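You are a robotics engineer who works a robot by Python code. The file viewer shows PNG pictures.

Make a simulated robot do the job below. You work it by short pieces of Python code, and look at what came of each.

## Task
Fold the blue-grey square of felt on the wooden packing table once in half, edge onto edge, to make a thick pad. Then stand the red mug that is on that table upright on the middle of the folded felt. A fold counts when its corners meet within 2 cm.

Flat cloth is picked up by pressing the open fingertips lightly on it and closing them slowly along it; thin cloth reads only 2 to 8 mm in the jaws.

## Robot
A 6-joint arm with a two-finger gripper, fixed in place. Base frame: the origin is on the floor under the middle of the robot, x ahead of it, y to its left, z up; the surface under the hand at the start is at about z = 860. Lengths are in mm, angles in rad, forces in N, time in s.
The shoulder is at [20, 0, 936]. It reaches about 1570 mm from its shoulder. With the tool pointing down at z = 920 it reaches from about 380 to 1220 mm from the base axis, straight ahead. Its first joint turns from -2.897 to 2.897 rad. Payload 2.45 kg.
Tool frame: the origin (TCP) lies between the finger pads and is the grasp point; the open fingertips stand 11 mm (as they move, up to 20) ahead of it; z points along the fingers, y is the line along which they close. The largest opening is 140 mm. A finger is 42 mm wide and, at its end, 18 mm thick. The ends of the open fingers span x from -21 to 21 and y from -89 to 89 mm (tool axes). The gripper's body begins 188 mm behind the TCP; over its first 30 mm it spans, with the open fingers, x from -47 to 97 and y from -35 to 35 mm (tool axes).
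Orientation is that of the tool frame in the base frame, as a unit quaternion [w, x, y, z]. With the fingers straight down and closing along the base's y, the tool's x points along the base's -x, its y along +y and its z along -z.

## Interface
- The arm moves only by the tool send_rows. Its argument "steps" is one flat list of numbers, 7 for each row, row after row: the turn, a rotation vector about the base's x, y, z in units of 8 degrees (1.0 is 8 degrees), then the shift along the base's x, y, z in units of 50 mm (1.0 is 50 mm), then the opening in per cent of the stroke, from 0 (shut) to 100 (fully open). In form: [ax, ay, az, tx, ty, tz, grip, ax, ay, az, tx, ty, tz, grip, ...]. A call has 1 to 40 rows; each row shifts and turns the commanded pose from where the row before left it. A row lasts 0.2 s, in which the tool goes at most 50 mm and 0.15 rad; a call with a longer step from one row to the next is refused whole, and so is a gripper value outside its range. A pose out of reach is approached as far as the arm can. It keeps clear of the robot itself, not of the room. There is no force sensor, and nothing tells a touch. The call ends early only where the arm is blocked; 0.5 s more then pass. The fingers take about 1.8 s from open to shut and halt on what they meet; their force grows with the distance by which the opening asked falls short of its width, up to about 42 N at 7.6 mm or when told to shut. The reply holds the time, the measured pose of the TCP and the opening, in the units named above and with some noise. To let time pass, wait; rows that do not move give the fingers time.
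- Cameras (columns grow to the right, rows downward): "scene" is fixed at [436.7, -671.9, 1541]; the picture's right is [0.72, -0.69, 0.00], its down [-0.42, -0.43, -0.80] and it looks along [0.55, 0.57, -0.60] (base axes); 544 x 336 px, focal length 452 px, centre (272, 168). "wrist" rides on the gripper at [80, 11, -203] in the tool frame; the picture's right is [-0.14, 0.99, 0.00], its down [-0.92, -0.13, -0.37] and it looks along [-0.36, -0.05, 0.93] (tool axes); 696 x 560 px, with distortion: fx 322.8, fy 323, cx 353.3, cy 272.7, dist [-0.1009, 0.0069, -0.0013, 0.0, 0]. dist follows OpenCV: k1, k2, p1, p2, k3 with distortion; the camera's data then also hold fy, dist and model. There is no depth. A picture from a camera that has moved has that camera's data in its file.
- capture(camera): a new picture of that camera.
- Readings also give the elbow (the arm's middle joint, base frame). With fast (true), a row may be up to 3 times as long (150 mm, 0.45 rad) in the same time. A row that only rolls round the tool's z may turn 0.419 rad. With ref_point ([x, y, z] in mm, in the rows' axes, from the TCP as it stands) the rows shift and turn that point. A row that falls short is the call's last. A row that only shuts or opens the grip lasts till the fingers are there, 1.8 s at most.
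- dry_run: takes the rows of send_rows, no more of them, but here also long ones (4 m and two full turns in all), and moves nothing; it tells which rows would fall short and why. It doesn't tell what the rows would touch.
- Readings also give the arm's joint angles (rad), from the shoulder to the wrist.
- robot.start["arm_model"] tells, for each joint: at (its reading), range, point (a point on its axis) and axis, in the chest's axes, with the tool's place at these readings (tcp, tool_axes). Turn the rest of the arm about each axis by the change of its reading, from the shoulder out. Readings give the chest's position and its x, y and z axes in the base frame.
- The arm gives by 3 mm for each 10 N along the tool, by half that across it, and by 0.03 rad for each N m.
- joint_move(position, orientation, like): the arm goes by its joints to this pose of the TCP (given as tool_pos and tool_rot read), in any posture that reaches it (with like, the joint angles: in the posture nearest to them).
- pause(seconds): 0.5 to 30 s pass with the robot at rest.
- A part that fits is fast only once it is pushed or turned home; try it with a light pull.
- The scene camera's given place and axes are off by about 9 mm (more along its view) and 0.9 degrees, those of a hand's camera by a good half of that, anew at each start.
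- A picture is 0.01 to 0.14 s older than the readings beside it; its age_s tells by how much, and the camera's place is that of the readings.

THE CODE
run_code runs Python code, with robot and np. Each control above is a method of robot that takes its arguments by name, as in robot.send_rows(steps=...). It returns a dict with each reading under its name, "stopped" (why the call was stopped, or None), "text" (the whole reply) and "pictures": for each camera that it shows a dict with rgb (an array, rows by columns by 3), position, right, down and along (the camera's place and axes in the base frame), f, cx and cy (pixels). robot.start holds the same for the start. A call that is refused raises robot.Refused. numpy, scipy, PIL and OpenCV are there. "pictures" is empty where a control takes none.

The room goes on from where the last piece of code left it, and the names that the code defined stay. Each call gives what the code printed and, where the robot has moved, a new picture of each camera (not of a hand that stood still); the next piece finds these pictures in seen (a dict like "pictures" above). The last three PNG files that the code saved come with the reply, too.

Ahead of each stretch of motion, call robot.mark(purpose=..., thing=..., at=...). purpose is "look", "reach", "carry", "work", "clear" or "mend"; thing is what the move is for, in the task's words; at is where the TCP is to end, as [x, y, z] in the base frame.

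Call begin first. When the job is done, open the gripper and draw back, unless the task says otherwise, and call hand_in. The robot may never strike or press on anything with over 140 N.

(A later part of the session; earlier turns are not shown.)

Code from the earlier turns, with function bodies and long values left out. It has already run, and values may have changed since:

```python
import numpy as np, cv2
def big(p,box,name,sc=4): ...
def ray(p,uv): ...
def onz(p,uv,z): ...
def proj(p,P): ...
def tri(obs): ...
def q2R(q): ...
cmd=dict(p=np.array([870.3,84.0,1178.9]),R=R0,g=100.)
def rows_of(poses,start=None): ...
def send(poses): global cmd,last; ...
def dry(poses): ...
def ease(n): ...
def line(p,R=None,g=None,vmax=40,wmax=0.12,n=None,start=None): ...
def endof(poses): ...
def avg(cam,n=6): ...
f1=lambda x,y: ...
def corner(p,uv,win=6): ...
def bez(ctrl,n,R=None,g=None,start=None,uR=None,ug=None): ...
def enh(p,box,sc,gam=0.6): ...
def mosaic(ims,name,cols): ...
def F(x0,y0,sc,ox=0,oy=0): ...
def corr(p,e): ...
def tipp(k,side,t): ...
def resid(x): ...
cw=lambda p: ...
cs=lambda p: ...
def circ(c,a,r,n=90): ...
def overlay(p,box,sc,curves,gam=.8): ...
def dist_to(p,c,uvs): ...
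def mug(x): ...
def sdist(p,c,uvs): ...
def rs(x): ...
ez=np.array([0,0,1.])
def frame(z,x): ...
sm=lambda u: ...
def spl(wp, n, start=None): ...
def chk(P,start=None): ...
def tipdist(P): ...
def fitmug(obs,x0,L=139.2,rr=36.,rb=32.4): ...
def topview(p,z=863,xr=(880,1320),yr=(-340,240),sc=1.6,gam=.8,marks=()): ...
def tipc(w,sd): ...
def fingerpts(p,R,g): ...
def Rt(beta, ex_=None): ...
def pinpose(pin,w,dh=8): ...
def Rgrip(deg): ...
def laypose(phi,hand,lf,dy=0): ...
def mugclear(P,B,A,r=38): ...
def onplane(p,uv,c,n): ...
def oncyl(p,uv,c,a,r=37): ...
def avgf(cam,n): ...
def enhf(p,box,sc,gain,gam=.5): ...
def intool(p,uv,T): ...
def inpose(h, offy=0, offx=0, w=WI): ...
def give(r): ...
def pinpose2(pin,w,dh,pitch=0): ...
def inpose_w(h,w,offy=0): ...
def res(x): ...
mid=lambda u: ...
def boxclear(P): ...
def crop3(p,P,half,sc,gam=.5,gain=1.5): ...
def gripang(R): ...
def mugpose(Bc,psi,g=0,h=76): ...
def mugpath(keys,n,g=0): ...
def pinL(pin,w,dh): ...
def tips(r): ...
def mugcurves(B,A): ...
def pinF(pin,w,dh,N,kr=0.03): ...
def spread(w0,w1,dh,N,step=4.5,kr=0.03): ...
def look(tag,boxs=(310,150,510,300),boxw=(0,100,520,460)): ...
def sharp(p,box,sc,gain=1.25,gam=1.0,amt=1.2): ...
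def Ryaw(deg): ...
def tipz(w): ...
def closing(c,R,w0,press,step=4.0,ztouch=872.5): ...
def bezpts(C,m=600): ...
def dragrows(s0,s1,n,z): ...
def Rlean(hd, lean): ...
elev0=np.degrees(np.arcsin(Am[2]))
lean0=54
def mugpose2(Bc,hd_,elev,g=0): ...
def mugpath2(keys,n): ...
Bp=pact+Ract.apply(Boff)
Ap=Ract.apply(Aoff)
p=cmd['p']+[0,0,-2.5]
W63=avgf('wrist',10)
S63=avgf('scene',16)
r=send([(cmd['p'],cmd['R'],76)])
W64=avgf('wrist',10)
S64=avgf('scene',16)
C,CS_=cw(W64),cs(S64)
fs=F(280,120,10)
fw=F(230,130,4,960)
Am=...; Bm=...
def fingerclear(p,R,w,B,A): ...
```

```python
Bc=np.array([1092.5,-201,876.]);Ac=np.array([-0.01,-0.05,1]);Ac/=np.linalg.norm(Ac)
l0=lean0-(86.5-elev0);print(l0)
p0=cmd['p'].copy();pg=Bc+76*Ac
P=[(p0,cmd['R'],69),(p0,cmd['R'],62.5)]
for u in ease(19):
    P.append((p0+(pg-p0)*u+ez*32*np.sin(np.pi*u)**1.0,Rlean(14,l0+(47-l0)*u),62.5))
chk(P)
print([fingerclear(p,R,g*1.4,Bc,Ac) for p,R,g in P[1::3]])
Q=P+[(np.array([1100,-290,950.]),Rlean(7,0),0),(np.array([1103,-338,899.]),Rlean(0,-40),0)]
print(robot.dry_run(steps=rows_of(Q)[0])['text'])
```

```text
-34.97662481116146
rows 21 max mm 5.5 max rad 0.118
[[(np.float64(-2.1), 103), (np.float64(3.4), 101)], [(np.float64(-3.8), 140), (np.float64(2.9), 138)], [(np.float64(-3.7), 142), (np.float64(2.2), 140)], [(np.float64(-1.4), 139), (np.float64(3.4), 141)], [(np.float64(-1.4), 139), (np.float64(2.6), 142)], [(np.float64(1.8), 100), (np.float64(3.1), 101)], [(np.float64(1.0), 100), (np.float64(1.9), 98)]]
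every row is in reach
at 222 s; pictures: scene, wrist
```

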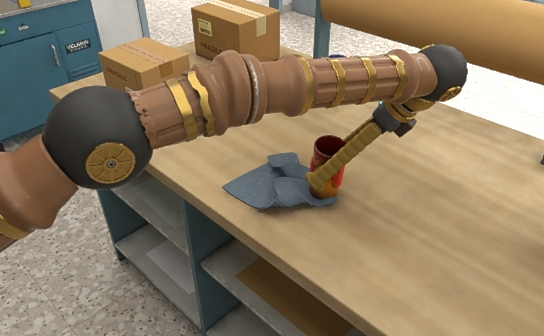

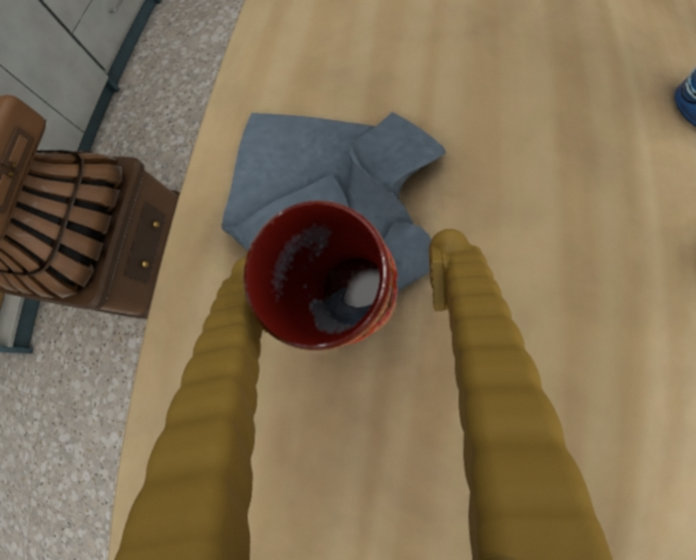

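```python
robot.mark(purpose='mend',thing='red mug',at=[float(v) for v in pg])
P1=[(p0,cmd['R'],69),(p0,cmd['R'],63)]
for u in ease(10):
    P1.append((p0+(pg-p0)*u*.5+ez*32*np.sin(np.pi*u/2),Rlean(14,l0+(4-l0)*u),63))
chk(P1)
r=send(P1);print(give(r))
W65=avgf('wrist',8);S65=avgf('scene',10)
mosaic([overlay(cs(S65),(280,120,375,220),10,mugcurves(Bc,Ac)[:2],.7),overlay(cw(W65),(200,100,500,400),3,mugcurves(Bc,Ac)[:2],.5)],'j6.png',2)
```

```text
rows 12 max mm 6.4 max rad 0.105
t 225.8 pos [1091.9, -204.6, 982.6] cmd [1092.9 -204.6  983.2] rot err deg [-0.   0.2 -0.1] w 87.8 stopped None
-0.5578567469711374
at 226 s; pictures: scene, wrist, j6.png
```

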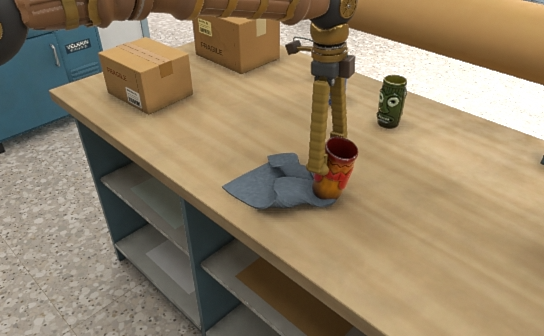

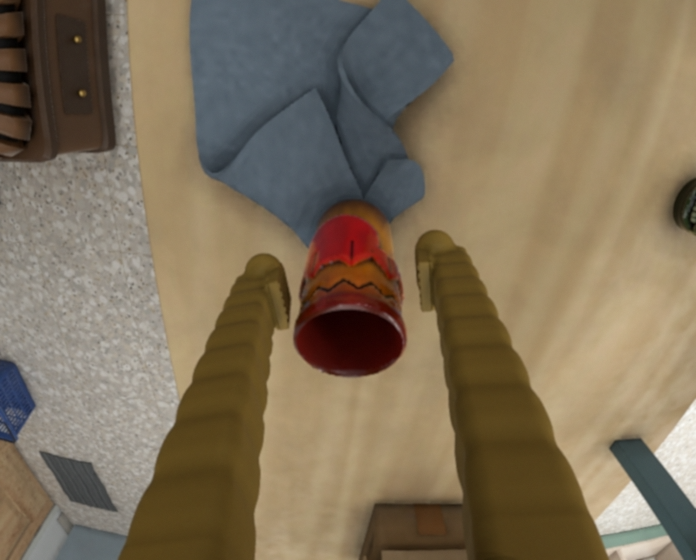

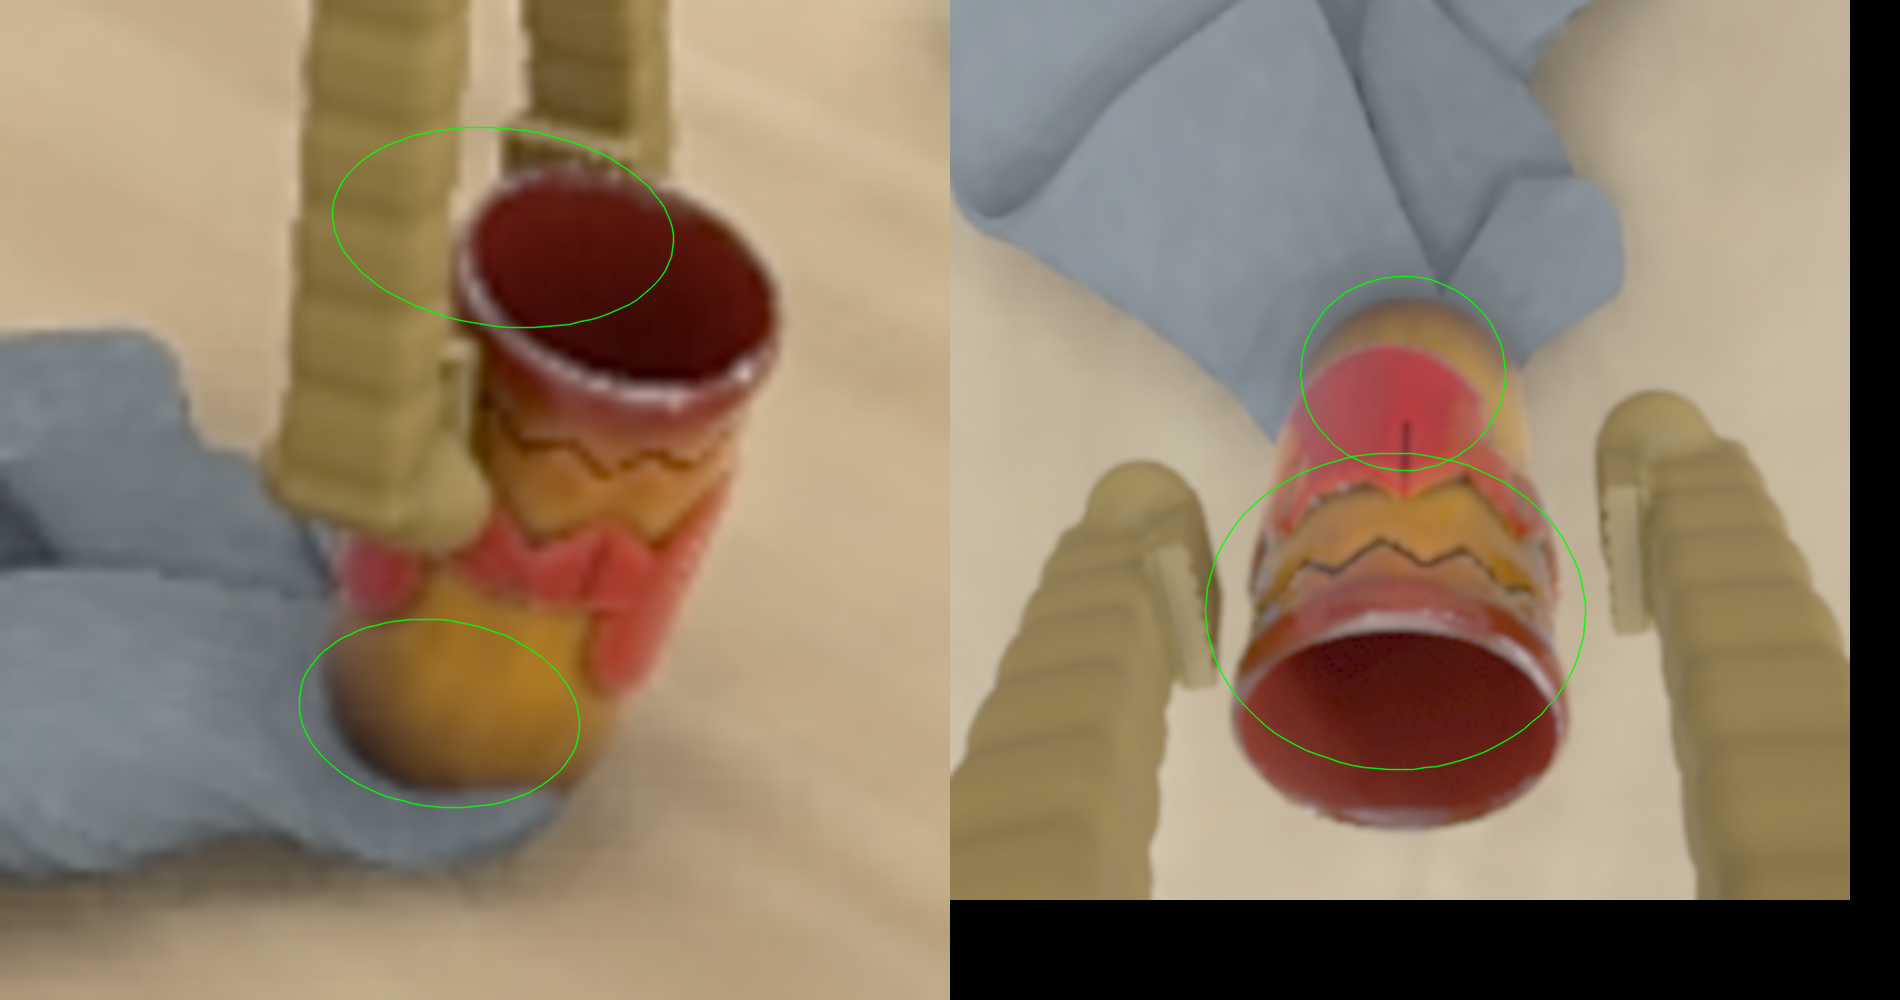

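```python
C,CS_=cw(W65),cs(S65);fs=F(280,120,10);fw=F(200,100,3,950)
Bm,Am=fitmug([(C,'rim',[fw(*x) for x in [(1232,715),(1255,775),(1320,818),(1400,829),(1490,812),(1550,770),(1569,712)]],1),(C,'in',[fw(*x) for x in [(1290,665),(1340,638),(1400,628),(1470,642),(1525,678)]],.5),(C,'base',[fw(*x) for x in [(1335,333),(1370,307),(1420,298),(1470,315)]],.5),
 (CS_,'rim',[fs(*x) for x in [(455,260),(490,190),(570,165),(690,192),(760,255),(780,320),(750,385)]],1),(CS_,'base',[fs(*x) for x in [(326,680),(345,745),(400,783),(590,770)]],.5)],[1098,-205,873,0.05,-0.25,1])
print('lean',np.degrees(np.arccos(Am[2])),'dir',np.degrees(np.arctan2(Am[1],Am[0])),'grip',Bm+76*Am)
pg=Bm+76*Am;p0=cmd['p'].copy()
P=[(p0+(pg-p0)*u,Rlean(14,4+30*u),63+9*min(1,2*u)) for u in ease(8)]
chk(P);print([fingerclear(p,R,g*1.4,Bm,Am) for p,R,g in P])
mosaic([overlay(CS_,(280,120,375,220),10,mugcurves(Bm,Am)[:2],.7),overlay(C,(200,100,500,400),3,mugcurves(Bm,Am)[:2],.5)],'j7.png',2)
```

```text
base [1096.  -206.   873.2] axis [-0.009, -0.216, 0.976] elev 77.5 rin 29.8 [ 0.  -1.7  0.1  1.  -0.2 -0.8 -1.1 -1.2 -0.7 -0.3  0.2  0.1  0.2 -0.5
 -0.2  0.  -0.1 -0.6  0.5  1.   1.1  0.3 -0.5 -0.4  0.2 -0.3 -1.  -0.4
 -0.8]
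lean 12.496742092849079 dir -92.3884597533915 grip [1095.4 -222.4  947.4]
rows 8 max mm 7.7 max rad 0.1
[[(np.float64(1.5), 141), (np.float64(10.8), 98)], [(np.float64(2.3), 138), (np.float64(11.1), 100)], [(np.float64(3.7), 138), (np.float64(11.8), 101)], [(np.float64(5.7), 140), (np.float64(12.4), 100)], [(np.float64(6.4), 129), (np.float64(10.8), 99)], [(np.float64(6.7), 108), (np.float64(9.4), 101)], [(np.float64(6.2), 104), (np.float64(8.5), 98)], [(np.float64(6.0), 103), (np.float64(8.1), 100)]]
at 226 s; pictures: j7.png
```

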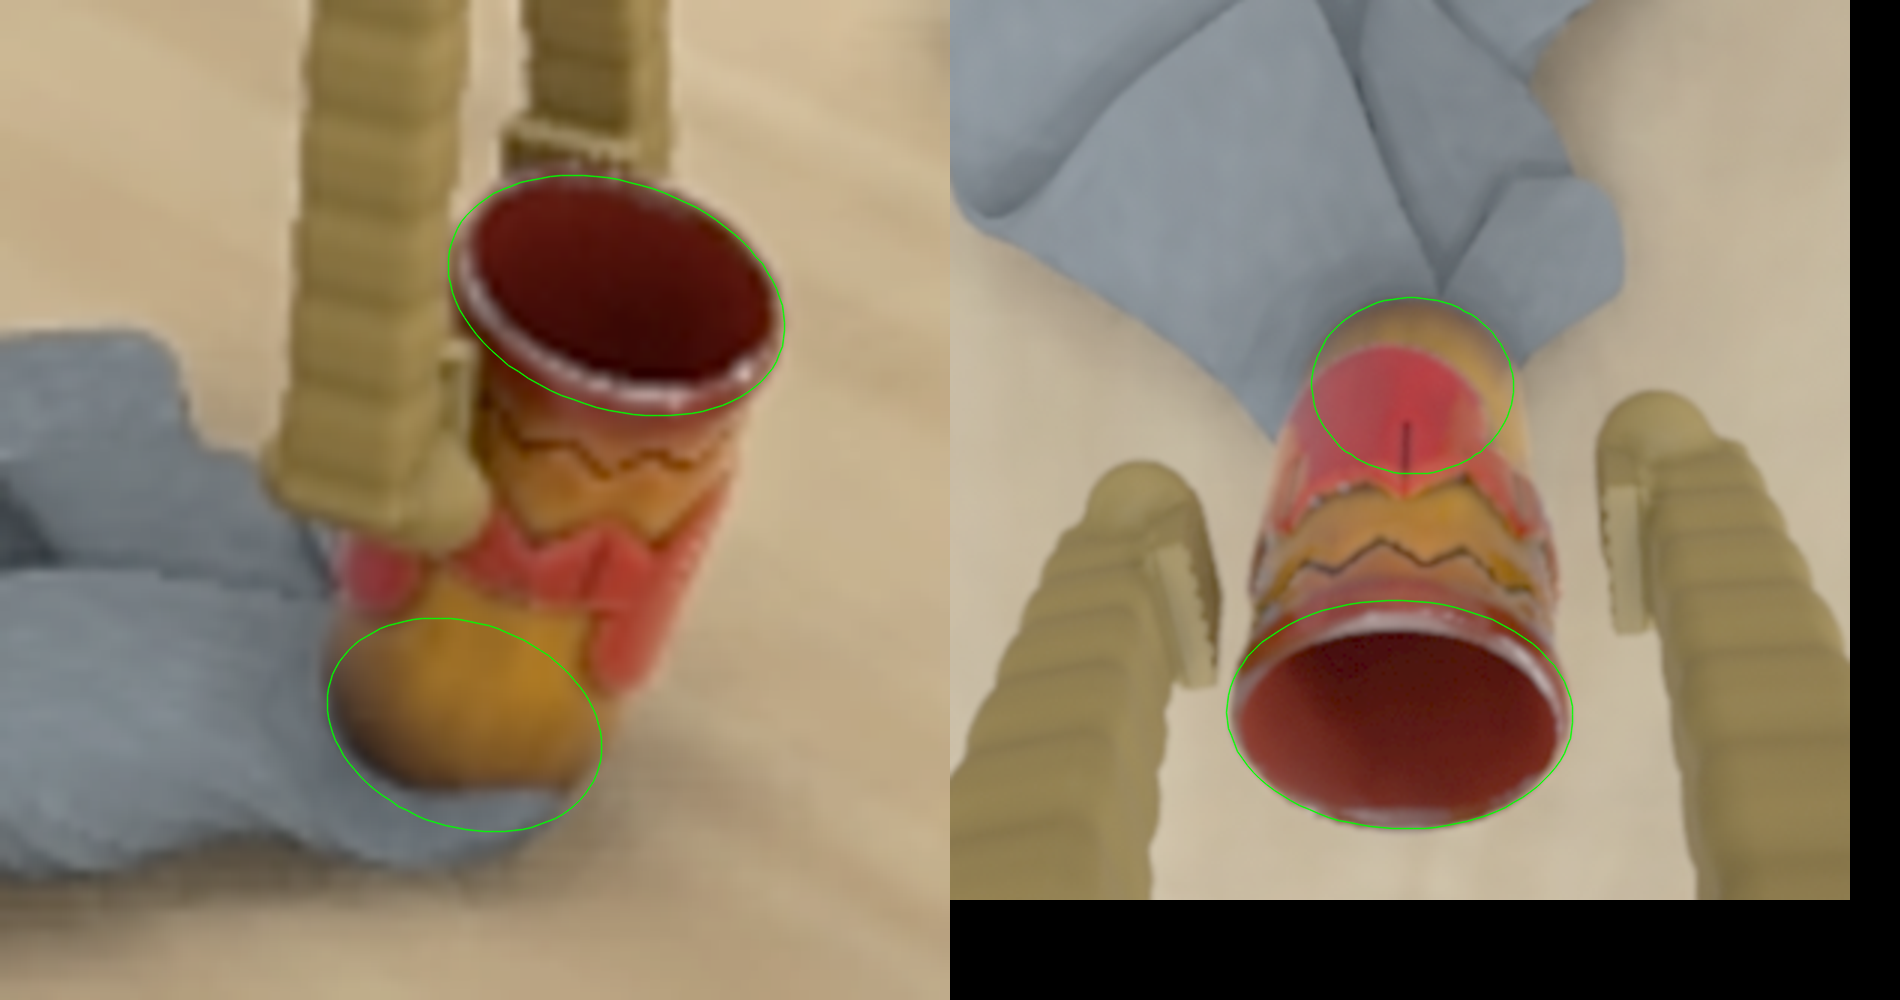

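```python
pg=Bm+76*Am+np.array([-1,0,0]);p0=cmd['p'].copy()
P=[(p0+(pg-p0)*u,Rlean(14-6*u,4+36*u),63+9*min(1,2*u)) for u in ease(8)]
r=send(P+[(P[-1][0],P[-1][1],0)])
Boff=cmd['R'].inv().apply(Bm-pg);Aoff=cmd['R'].inv().apply(Am);Boff[1]=0
lean0=40;elev0=90+12.4
P,Z=mugpath2([[0,*(pg+cmd['R'].apply(Boff)),8,elev0],[.35,1098,-220,898,6,124],[.7,1102,-243,909,2,164],[1,1103,-253,901,0,180]],17)
chk(P);print(P[-1][0],P[-1][1].apply(Aoff))
t=robot.dry_run(steps=rows_of(P)[0])['text'];print(t)
if 'every row is in reach' in t and 70<r['width']<82:
    robot.mark(purpose='mend',thing='red mug',at=[float(v) for v in P[-1][0]])
    r=send(P);print(give(r),np.array(r['tool_pos'])-cmd['p'])
    W66,S66=look('j8',boxs=(200,110,420,260),boxw=(100,0,600,460))
```

```text
t 229.1 pos [1092.7, -222.6, 946.2] cmd [1094.4 -222.4  947.4] rot err deg [-0.2 -0.  -0.2] w 76.9 stopped None
rows 17 max mm 12.4 max rad 0.136
[1103.  -328.9  901.3] [-0. -1.  0.]
every row is in reach
t 233.0 pos [1101.0, -328.8, 900.5] cmd [1103.  -328.9  901.3] rot err deg [-0.2 -0.2 -0.1] w 76.9 stopped None
-0.6791751040092621 [-2.   0.1 -0.8]
at 233 s; pictures: scene, wrist
```

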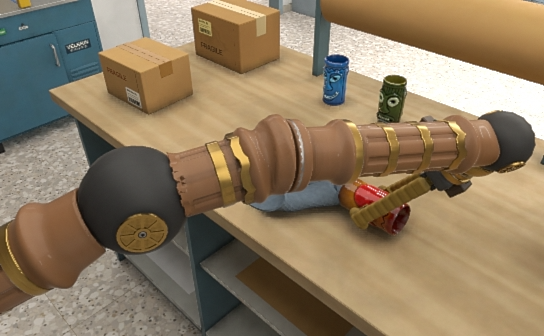

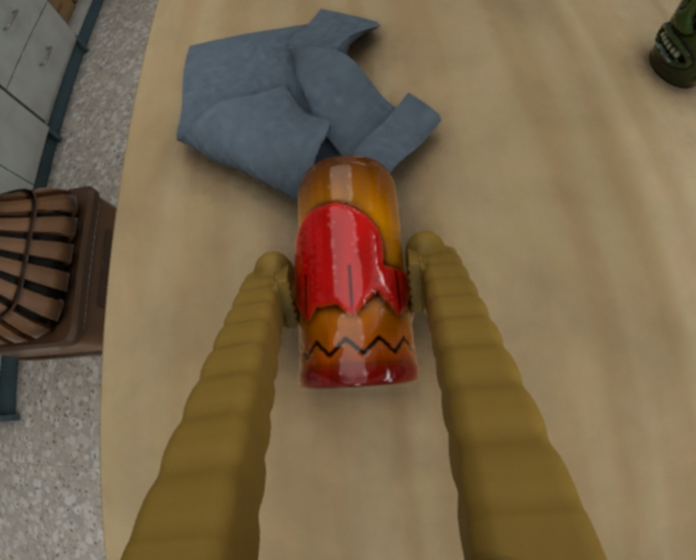

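```python
p=cmd['p']+[0,0,-3.5]
r=send(line(p,n=3));print(give(r),np.array(r['tool_pos'])-cmd['p'])
r=send([(p,cmd['R'],62),(p,cmd['R'],76)])
W67=avgf('wrist',10);S67=avgf('scene',10)
mosaic([enhf(W67,(150,0,480,250),4,1.9,.9),topview(cw(W67),868,(900,1260),(-300,60),2.7)],'j9.png',2)
```

```text
t 233.8 pos [1101.4, -330.5, 897.0] cmd [1103.  -328.9  897.8] rot err deg [ 0.2  0.1 -0.2] w 76.9 stopped None
0.358071674622885 [-1.6 -1.6 -0.8]
t 235.4 pos [1101.3, -329.1, 895.8] cmd [1103.  -328.9  897.8] rot err deg [ 0.2  0.1 -0.2] w 106.6 stopped None
at 236 s; pictures: scene, wrist
```

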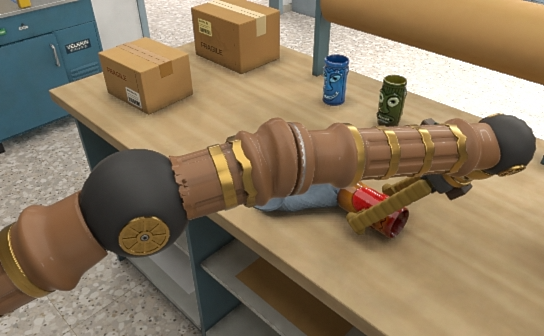

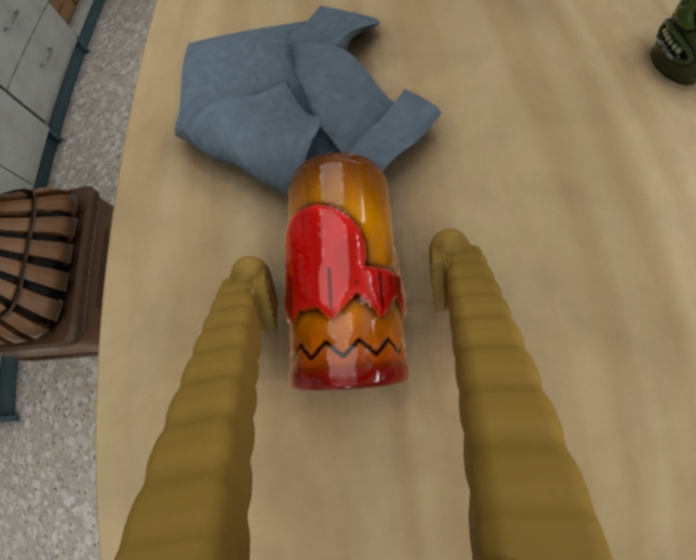

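```python
Bm=np.array([1096,-253,897.]);Am=np.array([0,-1,0.])
ph=np.array([1118,-60,965.]);Rh=Rlean(-15,0)
P=spl([(.3,cmd['p']+[0,-8,62],Rlean(0,-30),76),(.65,np.array([1110,-200,985.]),Rlean(-6,-12),60),(1,ph,Rh,50)],15)
chk(P);print(mugclear(P,Bm,Am).round())
t=robot.dry_run(steps=rows_of(P)[0])['text'];print(t)
if 'every row is in reach' in t:
    robot.mark(purpose='mend',thing='felt',at=[float(v) for v in ph])
    r=send(P)
    W68=avgf('wrist',10);S68=avgf('scene',24)
    mosaic([sharp(S68,(215,130,385,240),7,1.5,amt=.8),enhf(W68,(150,100,500,450),3,1.9,.9)],'k1.png',2)
```

```text
rows 15 max mm 35.7 max rad 0.072
[  7.   8.  15.  24.  30.  33.  36.  37.  45.  63.  86. 112. 138. 158.
 166.]
every row is in reach
t 239.7 pos [1115.8, -59.4, 965.1] cmd [1118.  -60.  965.] rot err deg [-0.2  0.1 -0.1] w 72.9 stopped None
at 240 s; pictures: scene, wrist
```

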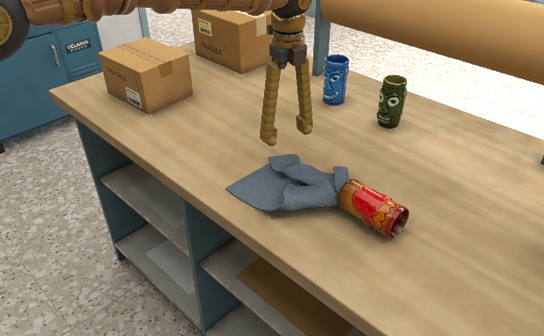

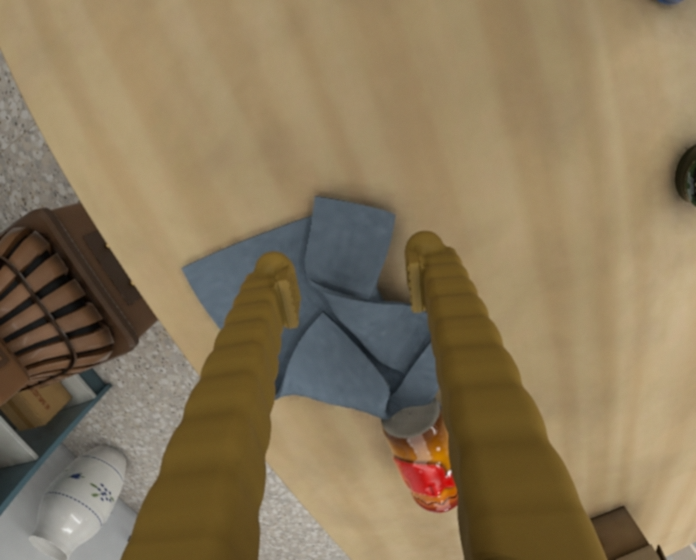

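```python
W68=avgf('wrist',20)
mosaic([sharp(S68,(215,135,375,225),7,1.6,amt=.8),sharp(W68,(240,170,470,440),4,2.2,amt=.6)],'k2.png',2)
sharp(W67,(165,0,455,210),6,2.2,amt=.6).save('k3.png')
```

```text
at 240 s; pictures: k3.png
```

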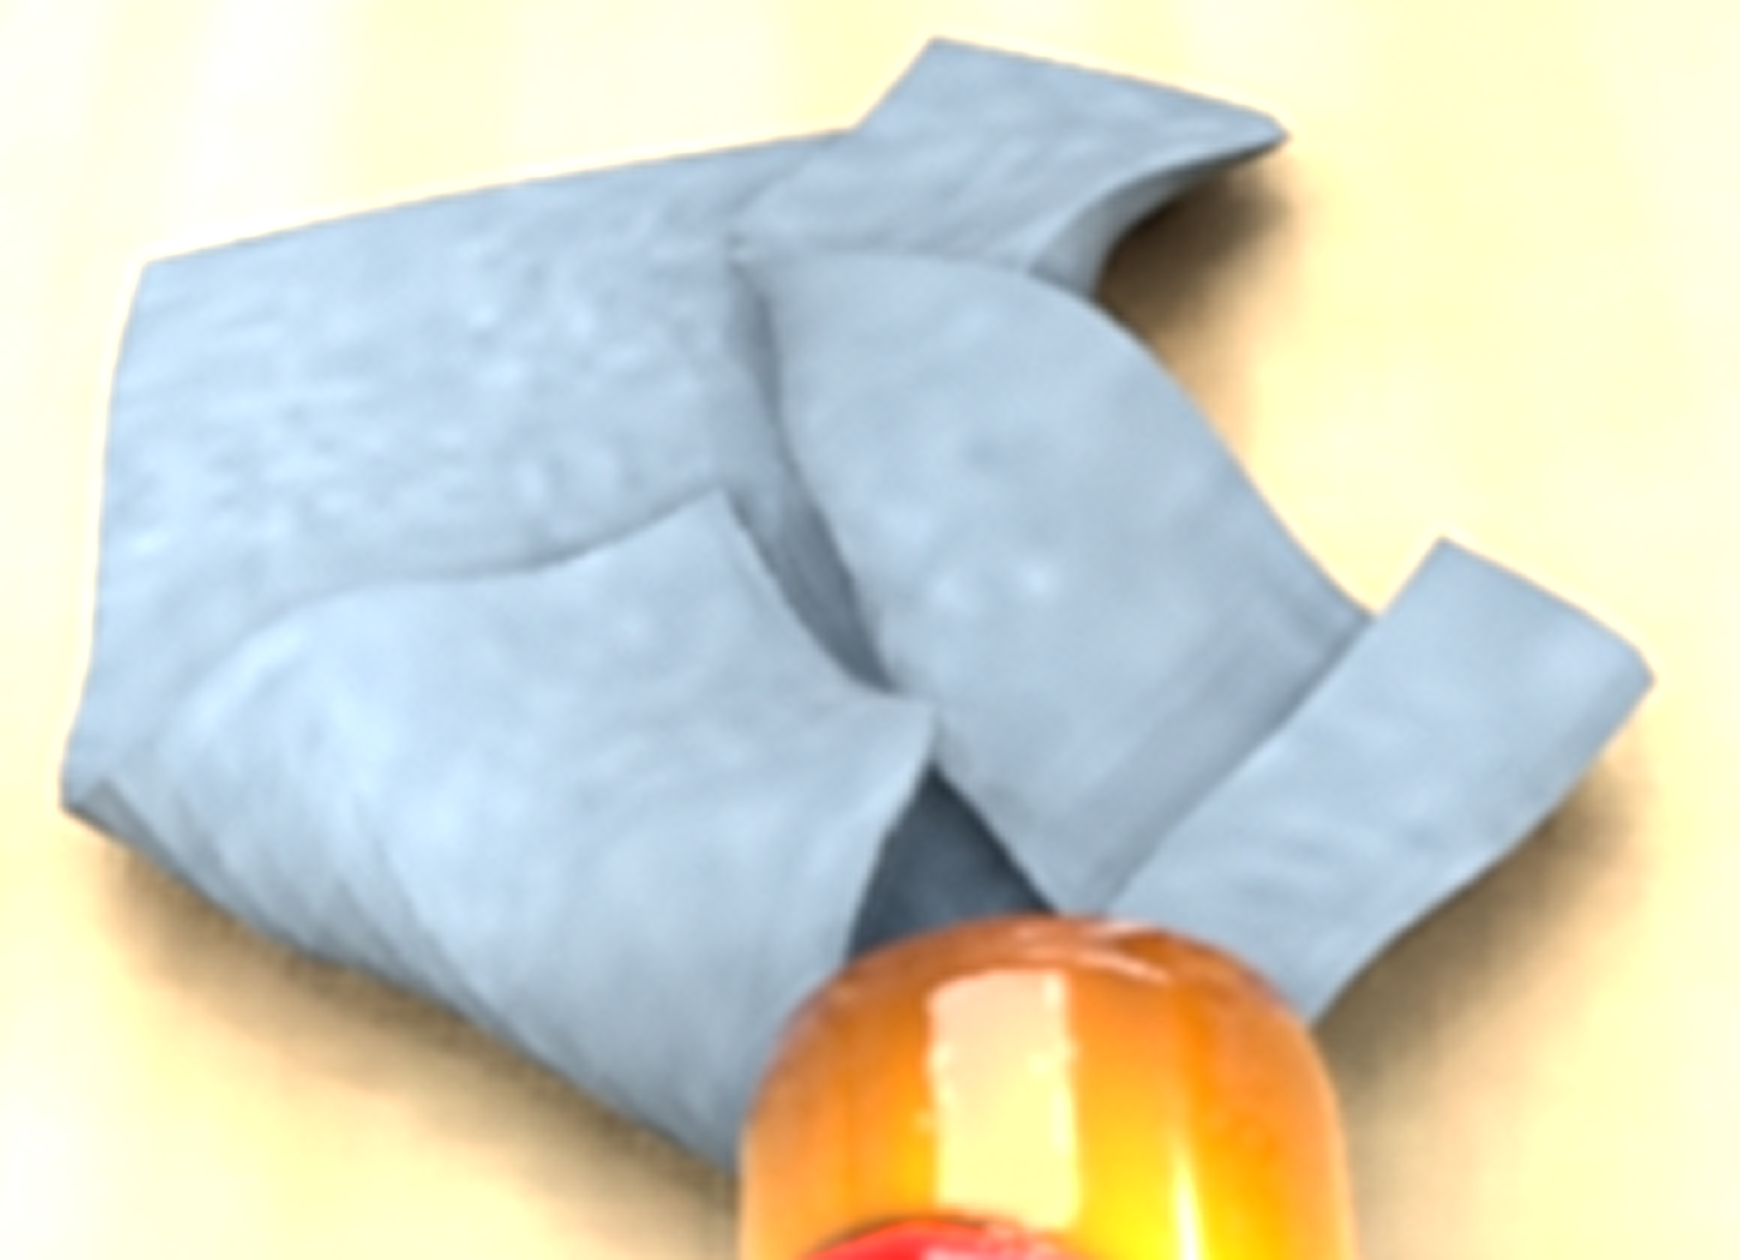

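View /workdir/runs/start0/k2.png

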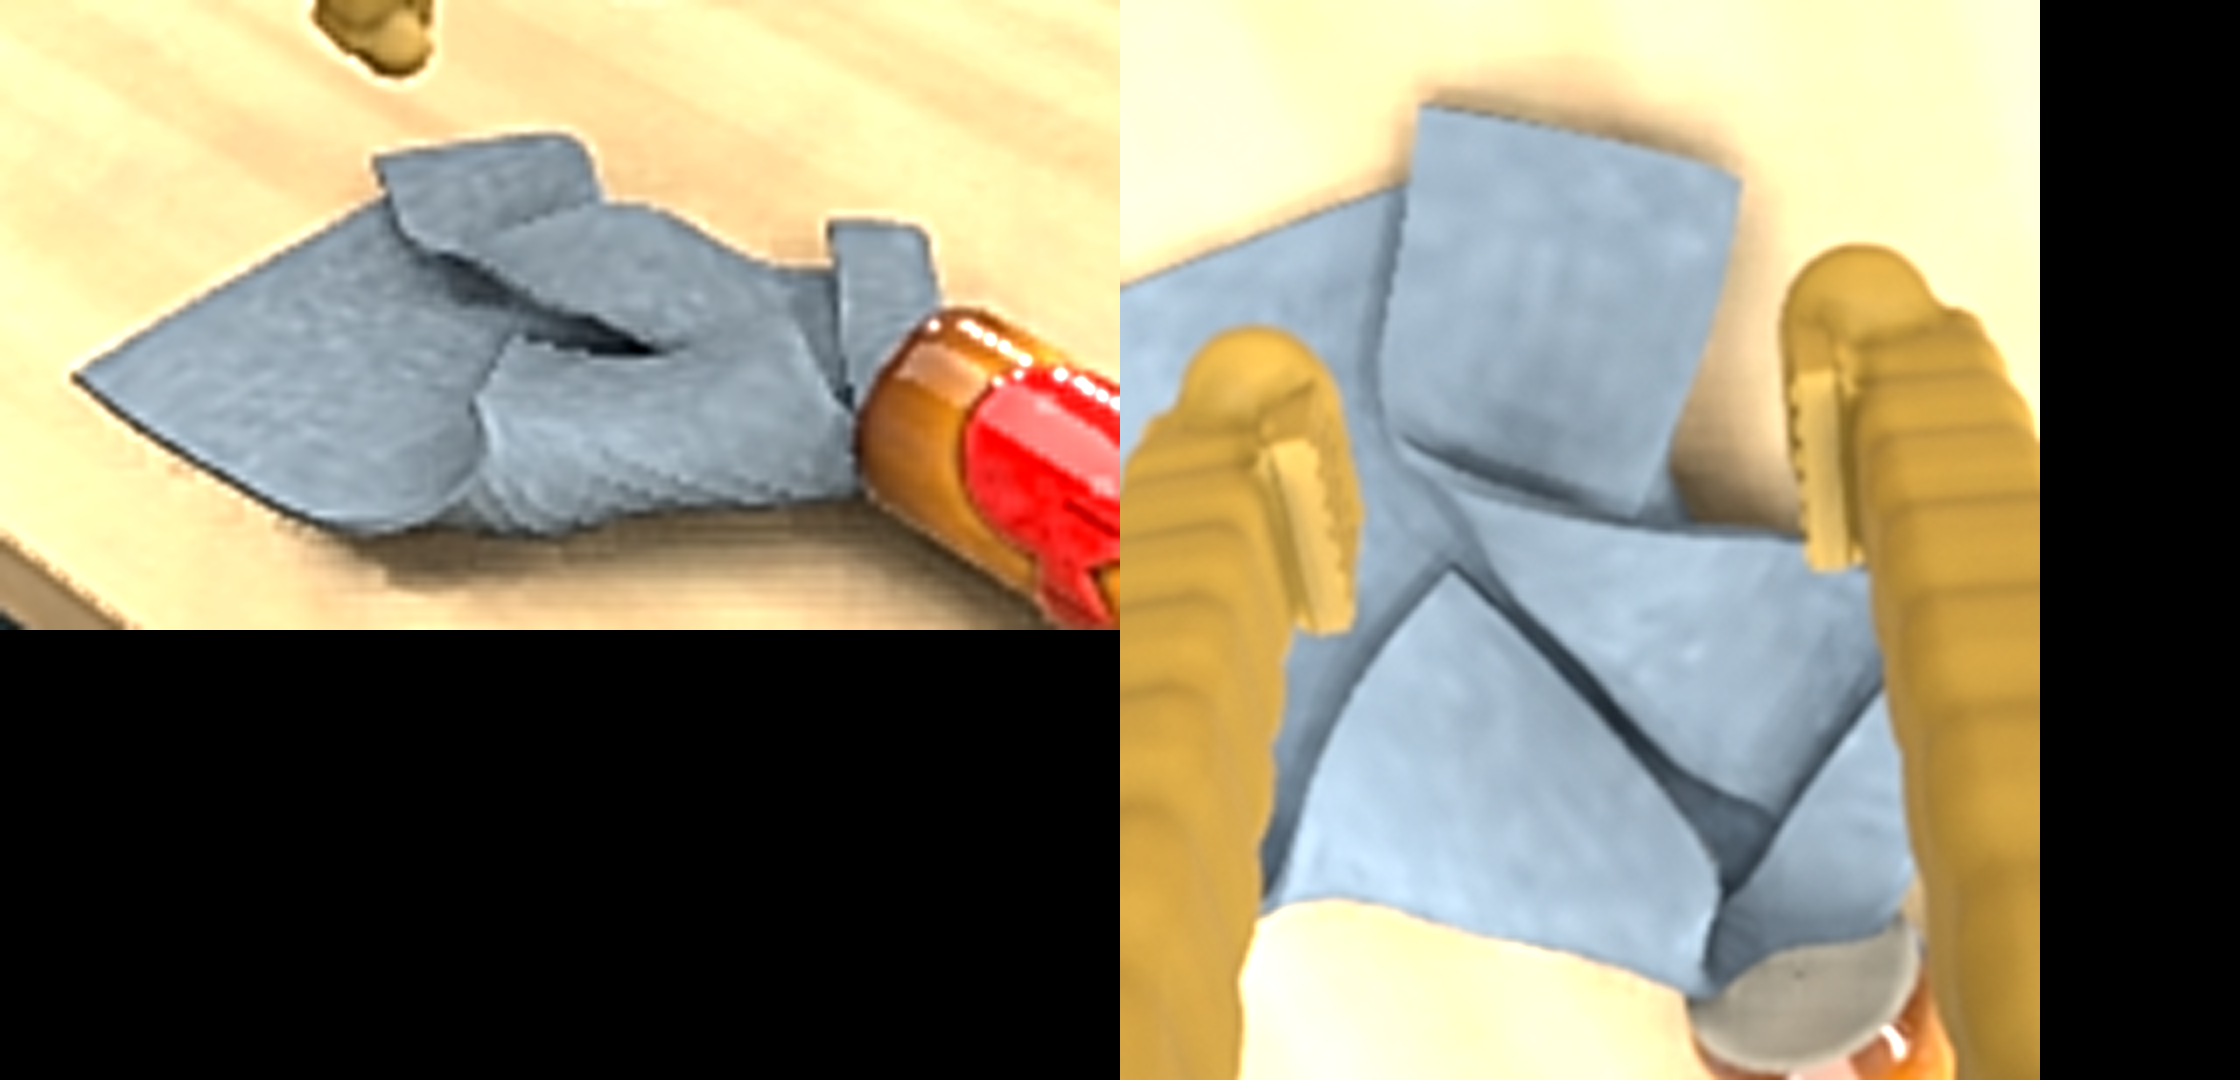

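View /workdir/runs/start0/k3.png

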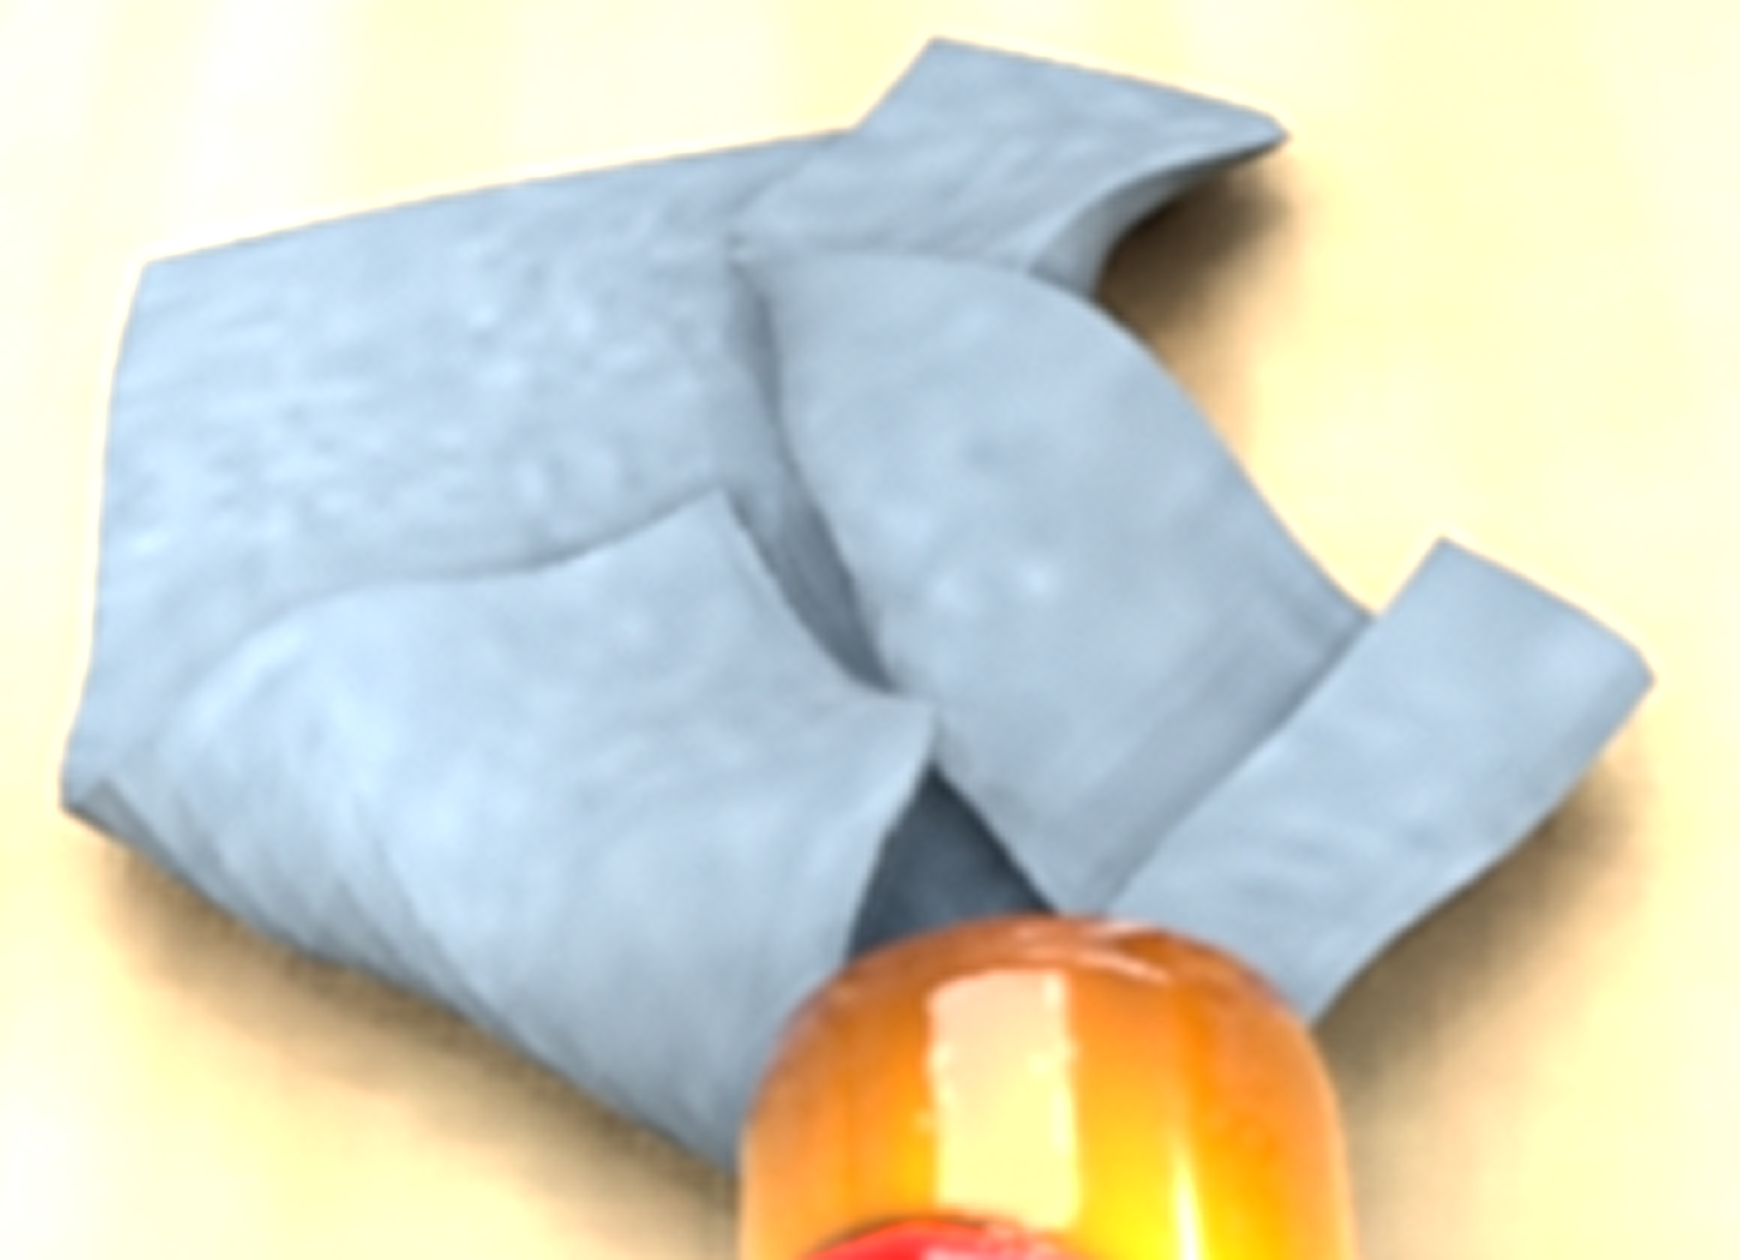

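```python
CS_,C8,C7=cs(S68),cw(W68),cw(W67);fs=F(215,135,7);f8=F(240,170,4,1120);f7=F(165,0,6)
feat={'NR':[(73,376),None,(146,263)],'FR':[(375,158),(1421,104),(935,38)],'ridge':[(578,140),(1742,181),(1290,135)],'bend':[(440,256),(1390,435),(730,238)],
'NL':[(515,335),(1452,568),(720,489)],'peak':[(785,315),(1720,870),(935,705)],'FL':[(829,224),None,(1442,539)],'FLridge':[(925,232),None,(1654,680)],'nearfold':[(350,533),None,(62,800)],'ridge2':[None,(1640,512),(1030,272)]}
FT={}
for k,(a,b,c) in feat.items():
    obs=[(p,f(*uv)) for p,f,uv in((CS_,fs,a),(C8,f8,b),(C7,f7,c)) if uv is not None]
    X_,e=tri(obs);FT[k]=X_;print(k,X_.round(1),np.round(e,1))
print('right edge meets flap',onz(C8,f8(1405,185),864))
```

```text
NR [946.9 -21.3 864.8] [1.1 1.1]
FR [1101.8  -10.4  870.3] [1.3 0.7 1.3]
ridge [1161.7  -55.2  870.7] [1.7 1.2 0.9]
bend [1065.1  -76.8  882.2] [2.  1.9 0.2]
NL [1059.7 -118.9  871.4] [1.8 1.3 1.6]
peak [1095.2 -205.6  907.9] [1.5 0.4 1.4]
FL [1166.3 -170.   888.4] [1.4 1.4]
FLridge [1192.7 -192.8  881.8] [2.2 2.2]
nearfold [ 949.2 -154.7  872.3] [4.5 4.5]
ridge2 [1112.6 -111.7  893.2] [0.8 0.8]
right edge meets flap [1088.9  -25.9  864. ]
at 240 s; pictures: none, as the robot has not moved
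```

```python
def Rscoop(ang,beta,sd=-1):
    # n: advance direction; the finger sd is the lower one; the hand's top leans back (to -n) by beta
    n=np.array([np.cos(np.radians(ang)),np.sin(np.radians(ang)),0]);b=np.radians(beta)
    z=-ez*np.cos(b)+n*np.sin(b);y=-sd*(n*np.cos(b)+ez*np.sin(b));return frame(z,np.cross(y,z))
def scoop(tip,ang,beta,w,sd=-1):
    R=Rscoop(ang,beta,sd);return (np.array(tip,float)-R.apply(tipc(w,sd)),R,w/1.4)
ang=-16;n=np.array([np.cos(np.radians(ang)),np.sin(np.radians(ang)),0])
E=np.array([1070,-68,874.6])
a=scoop(E-24*n+[0,0,22],ang,36,46);b=scoop(E-18*n,ang,40,46);c_=scoop(E+20*n,ang,40,46)
P=spl([(.45,*a),(.68,*b),(1,*c_)],17);chk(P)
print([ (p+R.apply(tipc(g*1.4,-1))).round(0).tolist() for p,R,g in P[6:]])
t=robot.dry_run(steps=rows_of(P)[0])['text'];print(t)
if 'every row is in reach' in t:
    robot.mark(purpose='mend',thing='felt',at=[float(v) for v in c_[0]])
    r=send(P);print(tips(r),give(r))
    W69=avgf('wrist',8);S69=avgf('scene',12)
    mosaic([sharp(S69,(215,115,375,225),7,1.5,amt=.6),sharp(W69,(190,130,510,420),3,2.0,amt=.4)],'k4.png',2)
```

```text
rows 17 max mm 12.0 max rad 0.115
[[1047.0, -61.0, 901.0], [1047.0, -62.0, 894.0], [1048.0, -62.0, 887.0], [1050.0, -62.0, 880.0], [1052.0, -63.0, 875.0], [1054.0, -63.0, 875.0], [1060.0, -65.0, 875.0], [1069.0, -68.0, 875.0], [1079.0, -71.0, 875.0], [1086.0, -73.0, 875.0], [1089.0, -74.0, 875.0]]
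every row is in reach
t 243.6 pos [1105.3, -78.9, 903.3] cmd [1106.9  -78.6  904. ] rot err deg [-0.1  0.2 -0. ] w 46.3 stopped None
(array([1136.3,  -87.8,  916.3]), array([1087.4,  -73.8,  873.9])) 0.4156084002760949
at 244 s; pictures: scene, wrist
```

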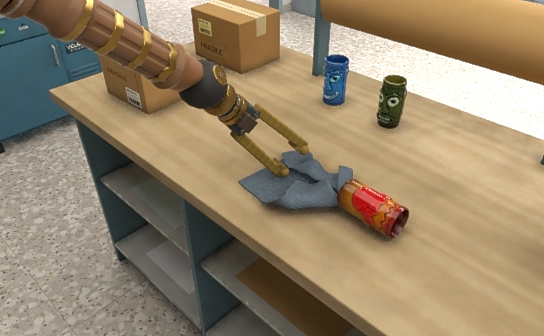

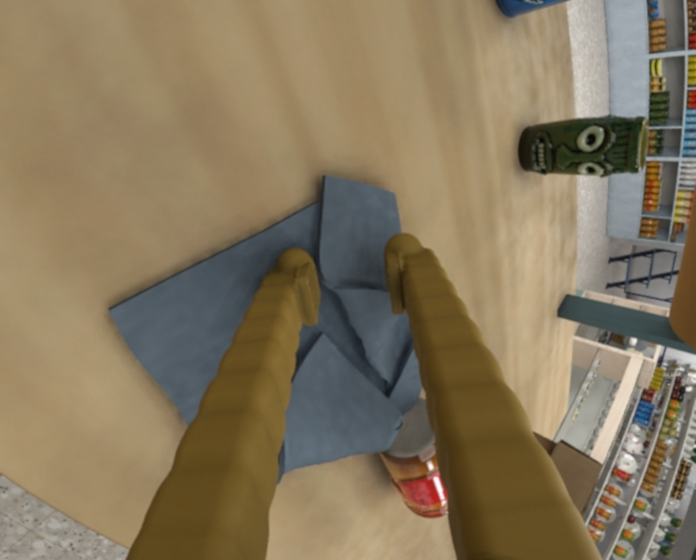

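```python
mosaic([sharp(S69,(230,135,360,220),9,1.6,amt=.6),sharp(W69,(260,160,430,410),4,2.2,amt=.4)],'k5.png',2)
print('NR',onz(cw(W69),(109,309),864.5))
```

```text
NR [986.1 -23.5 864.5]
at 244 s; pictures: none, as the robot has not moved
```

View /workdir/runs/start0/k5.png

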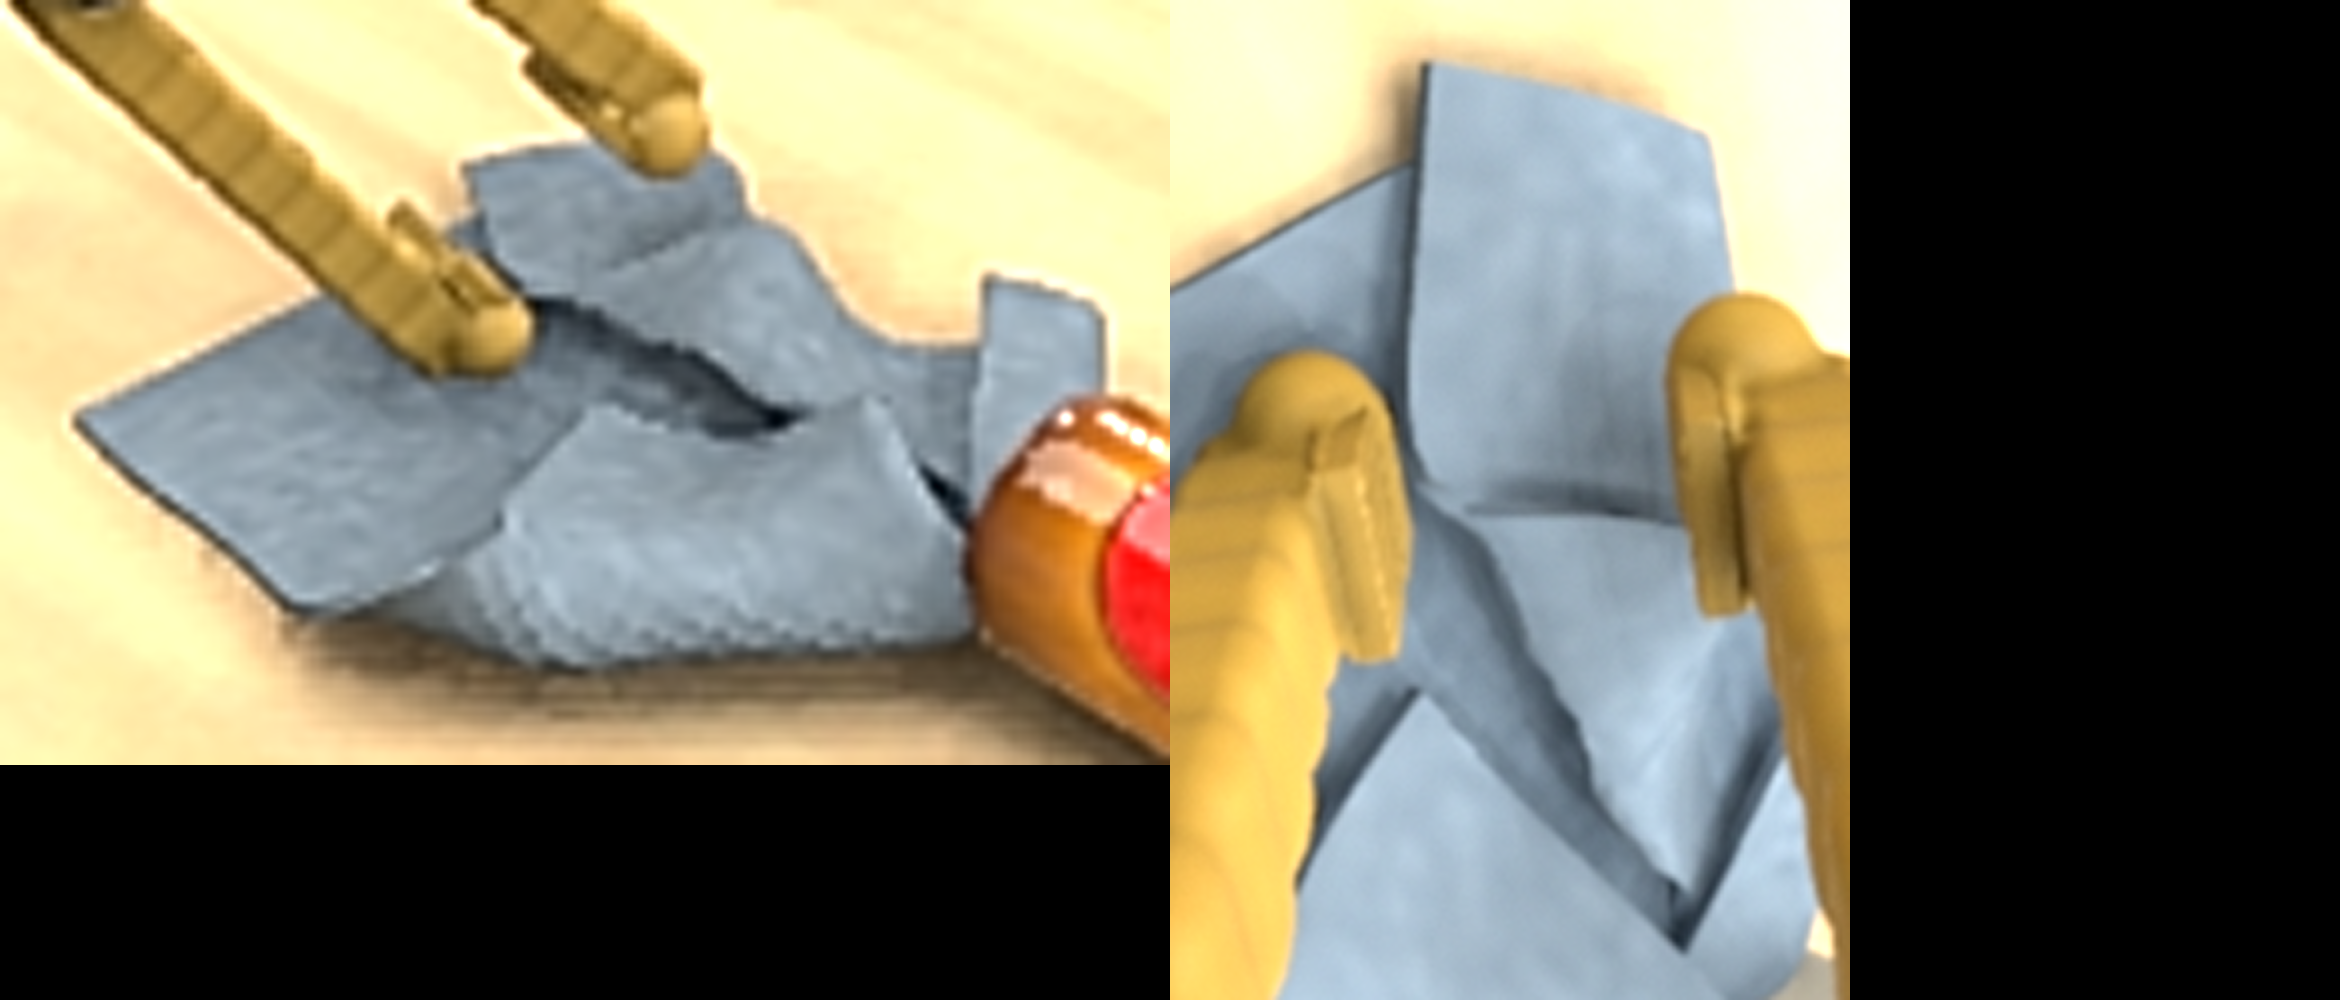

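```python
CS_,C=cs(S69),cw(W69);fs=F(230,135,9);fw=F(260,160,4,1170)
for k,a,b in [('FR',(463,163),(1426,63)),('bend',(545,297),(1415,480)),('arch',(680,347),(1560,700)),('NL',(592,403),(1420,692))]:
    X_,e=tri([(CS_,fs(*a)),(C,fw(*b))]);print(k,X_.round(1),np.round(e,1))
back=scoop(E-20*n+[0,0,-0.3],ang,40,46)
P=line(*back,n=6)
ang2=-8;n2=np.array([np.cos(np.radians(ang2)),np.sin(np.radians(ang2)),0])
E2=np.array([1066,-78,878.3])
a=scoop(E2-22*n2+[0,2,0],-12,36,46);c_=scoop(E2+22*n2,ang2,34,46)
P+=spl([(.35,*a),(1,*c_)],10,start=dict(p=back[0],R=back[1],g=back[2]));chk(P)
r=send(P);print(tips(r),give(r))
W70=avgf('wrist',8);S70=avgf('scene',12)
mosaic([sharp(S70,(220,125,360,220),9,1.6,amt=.6),sharp(W70,(230,150,450,410),4,2.2,amt=.4)],'k6.png',2)
```

```text
FR [1137.4  -21.9  872.8] [0.9 0.9]
bend [1101.6  -85.3  875.6] [2.4 2.4]
arch [1101.1 -136.3  887.5] [0.4 0.4]
NL [1081.7 -123.3  872.8] [0. 0.]
rows 16 max mm 10.3 max rad 0.036
t 247.2 pos [1107.1, -85.0, 906.2] cmd [1109.   -84.   905.6] rot err deg [ 0.3  0.2 -0.1] w 47.0 stopped None
(array([1140.5,  -89.8,  916. ]), array([1085.4,  -81.8,  878.7])) 1.4454758657273756
at 247 s; pictures: scene, wrist
```

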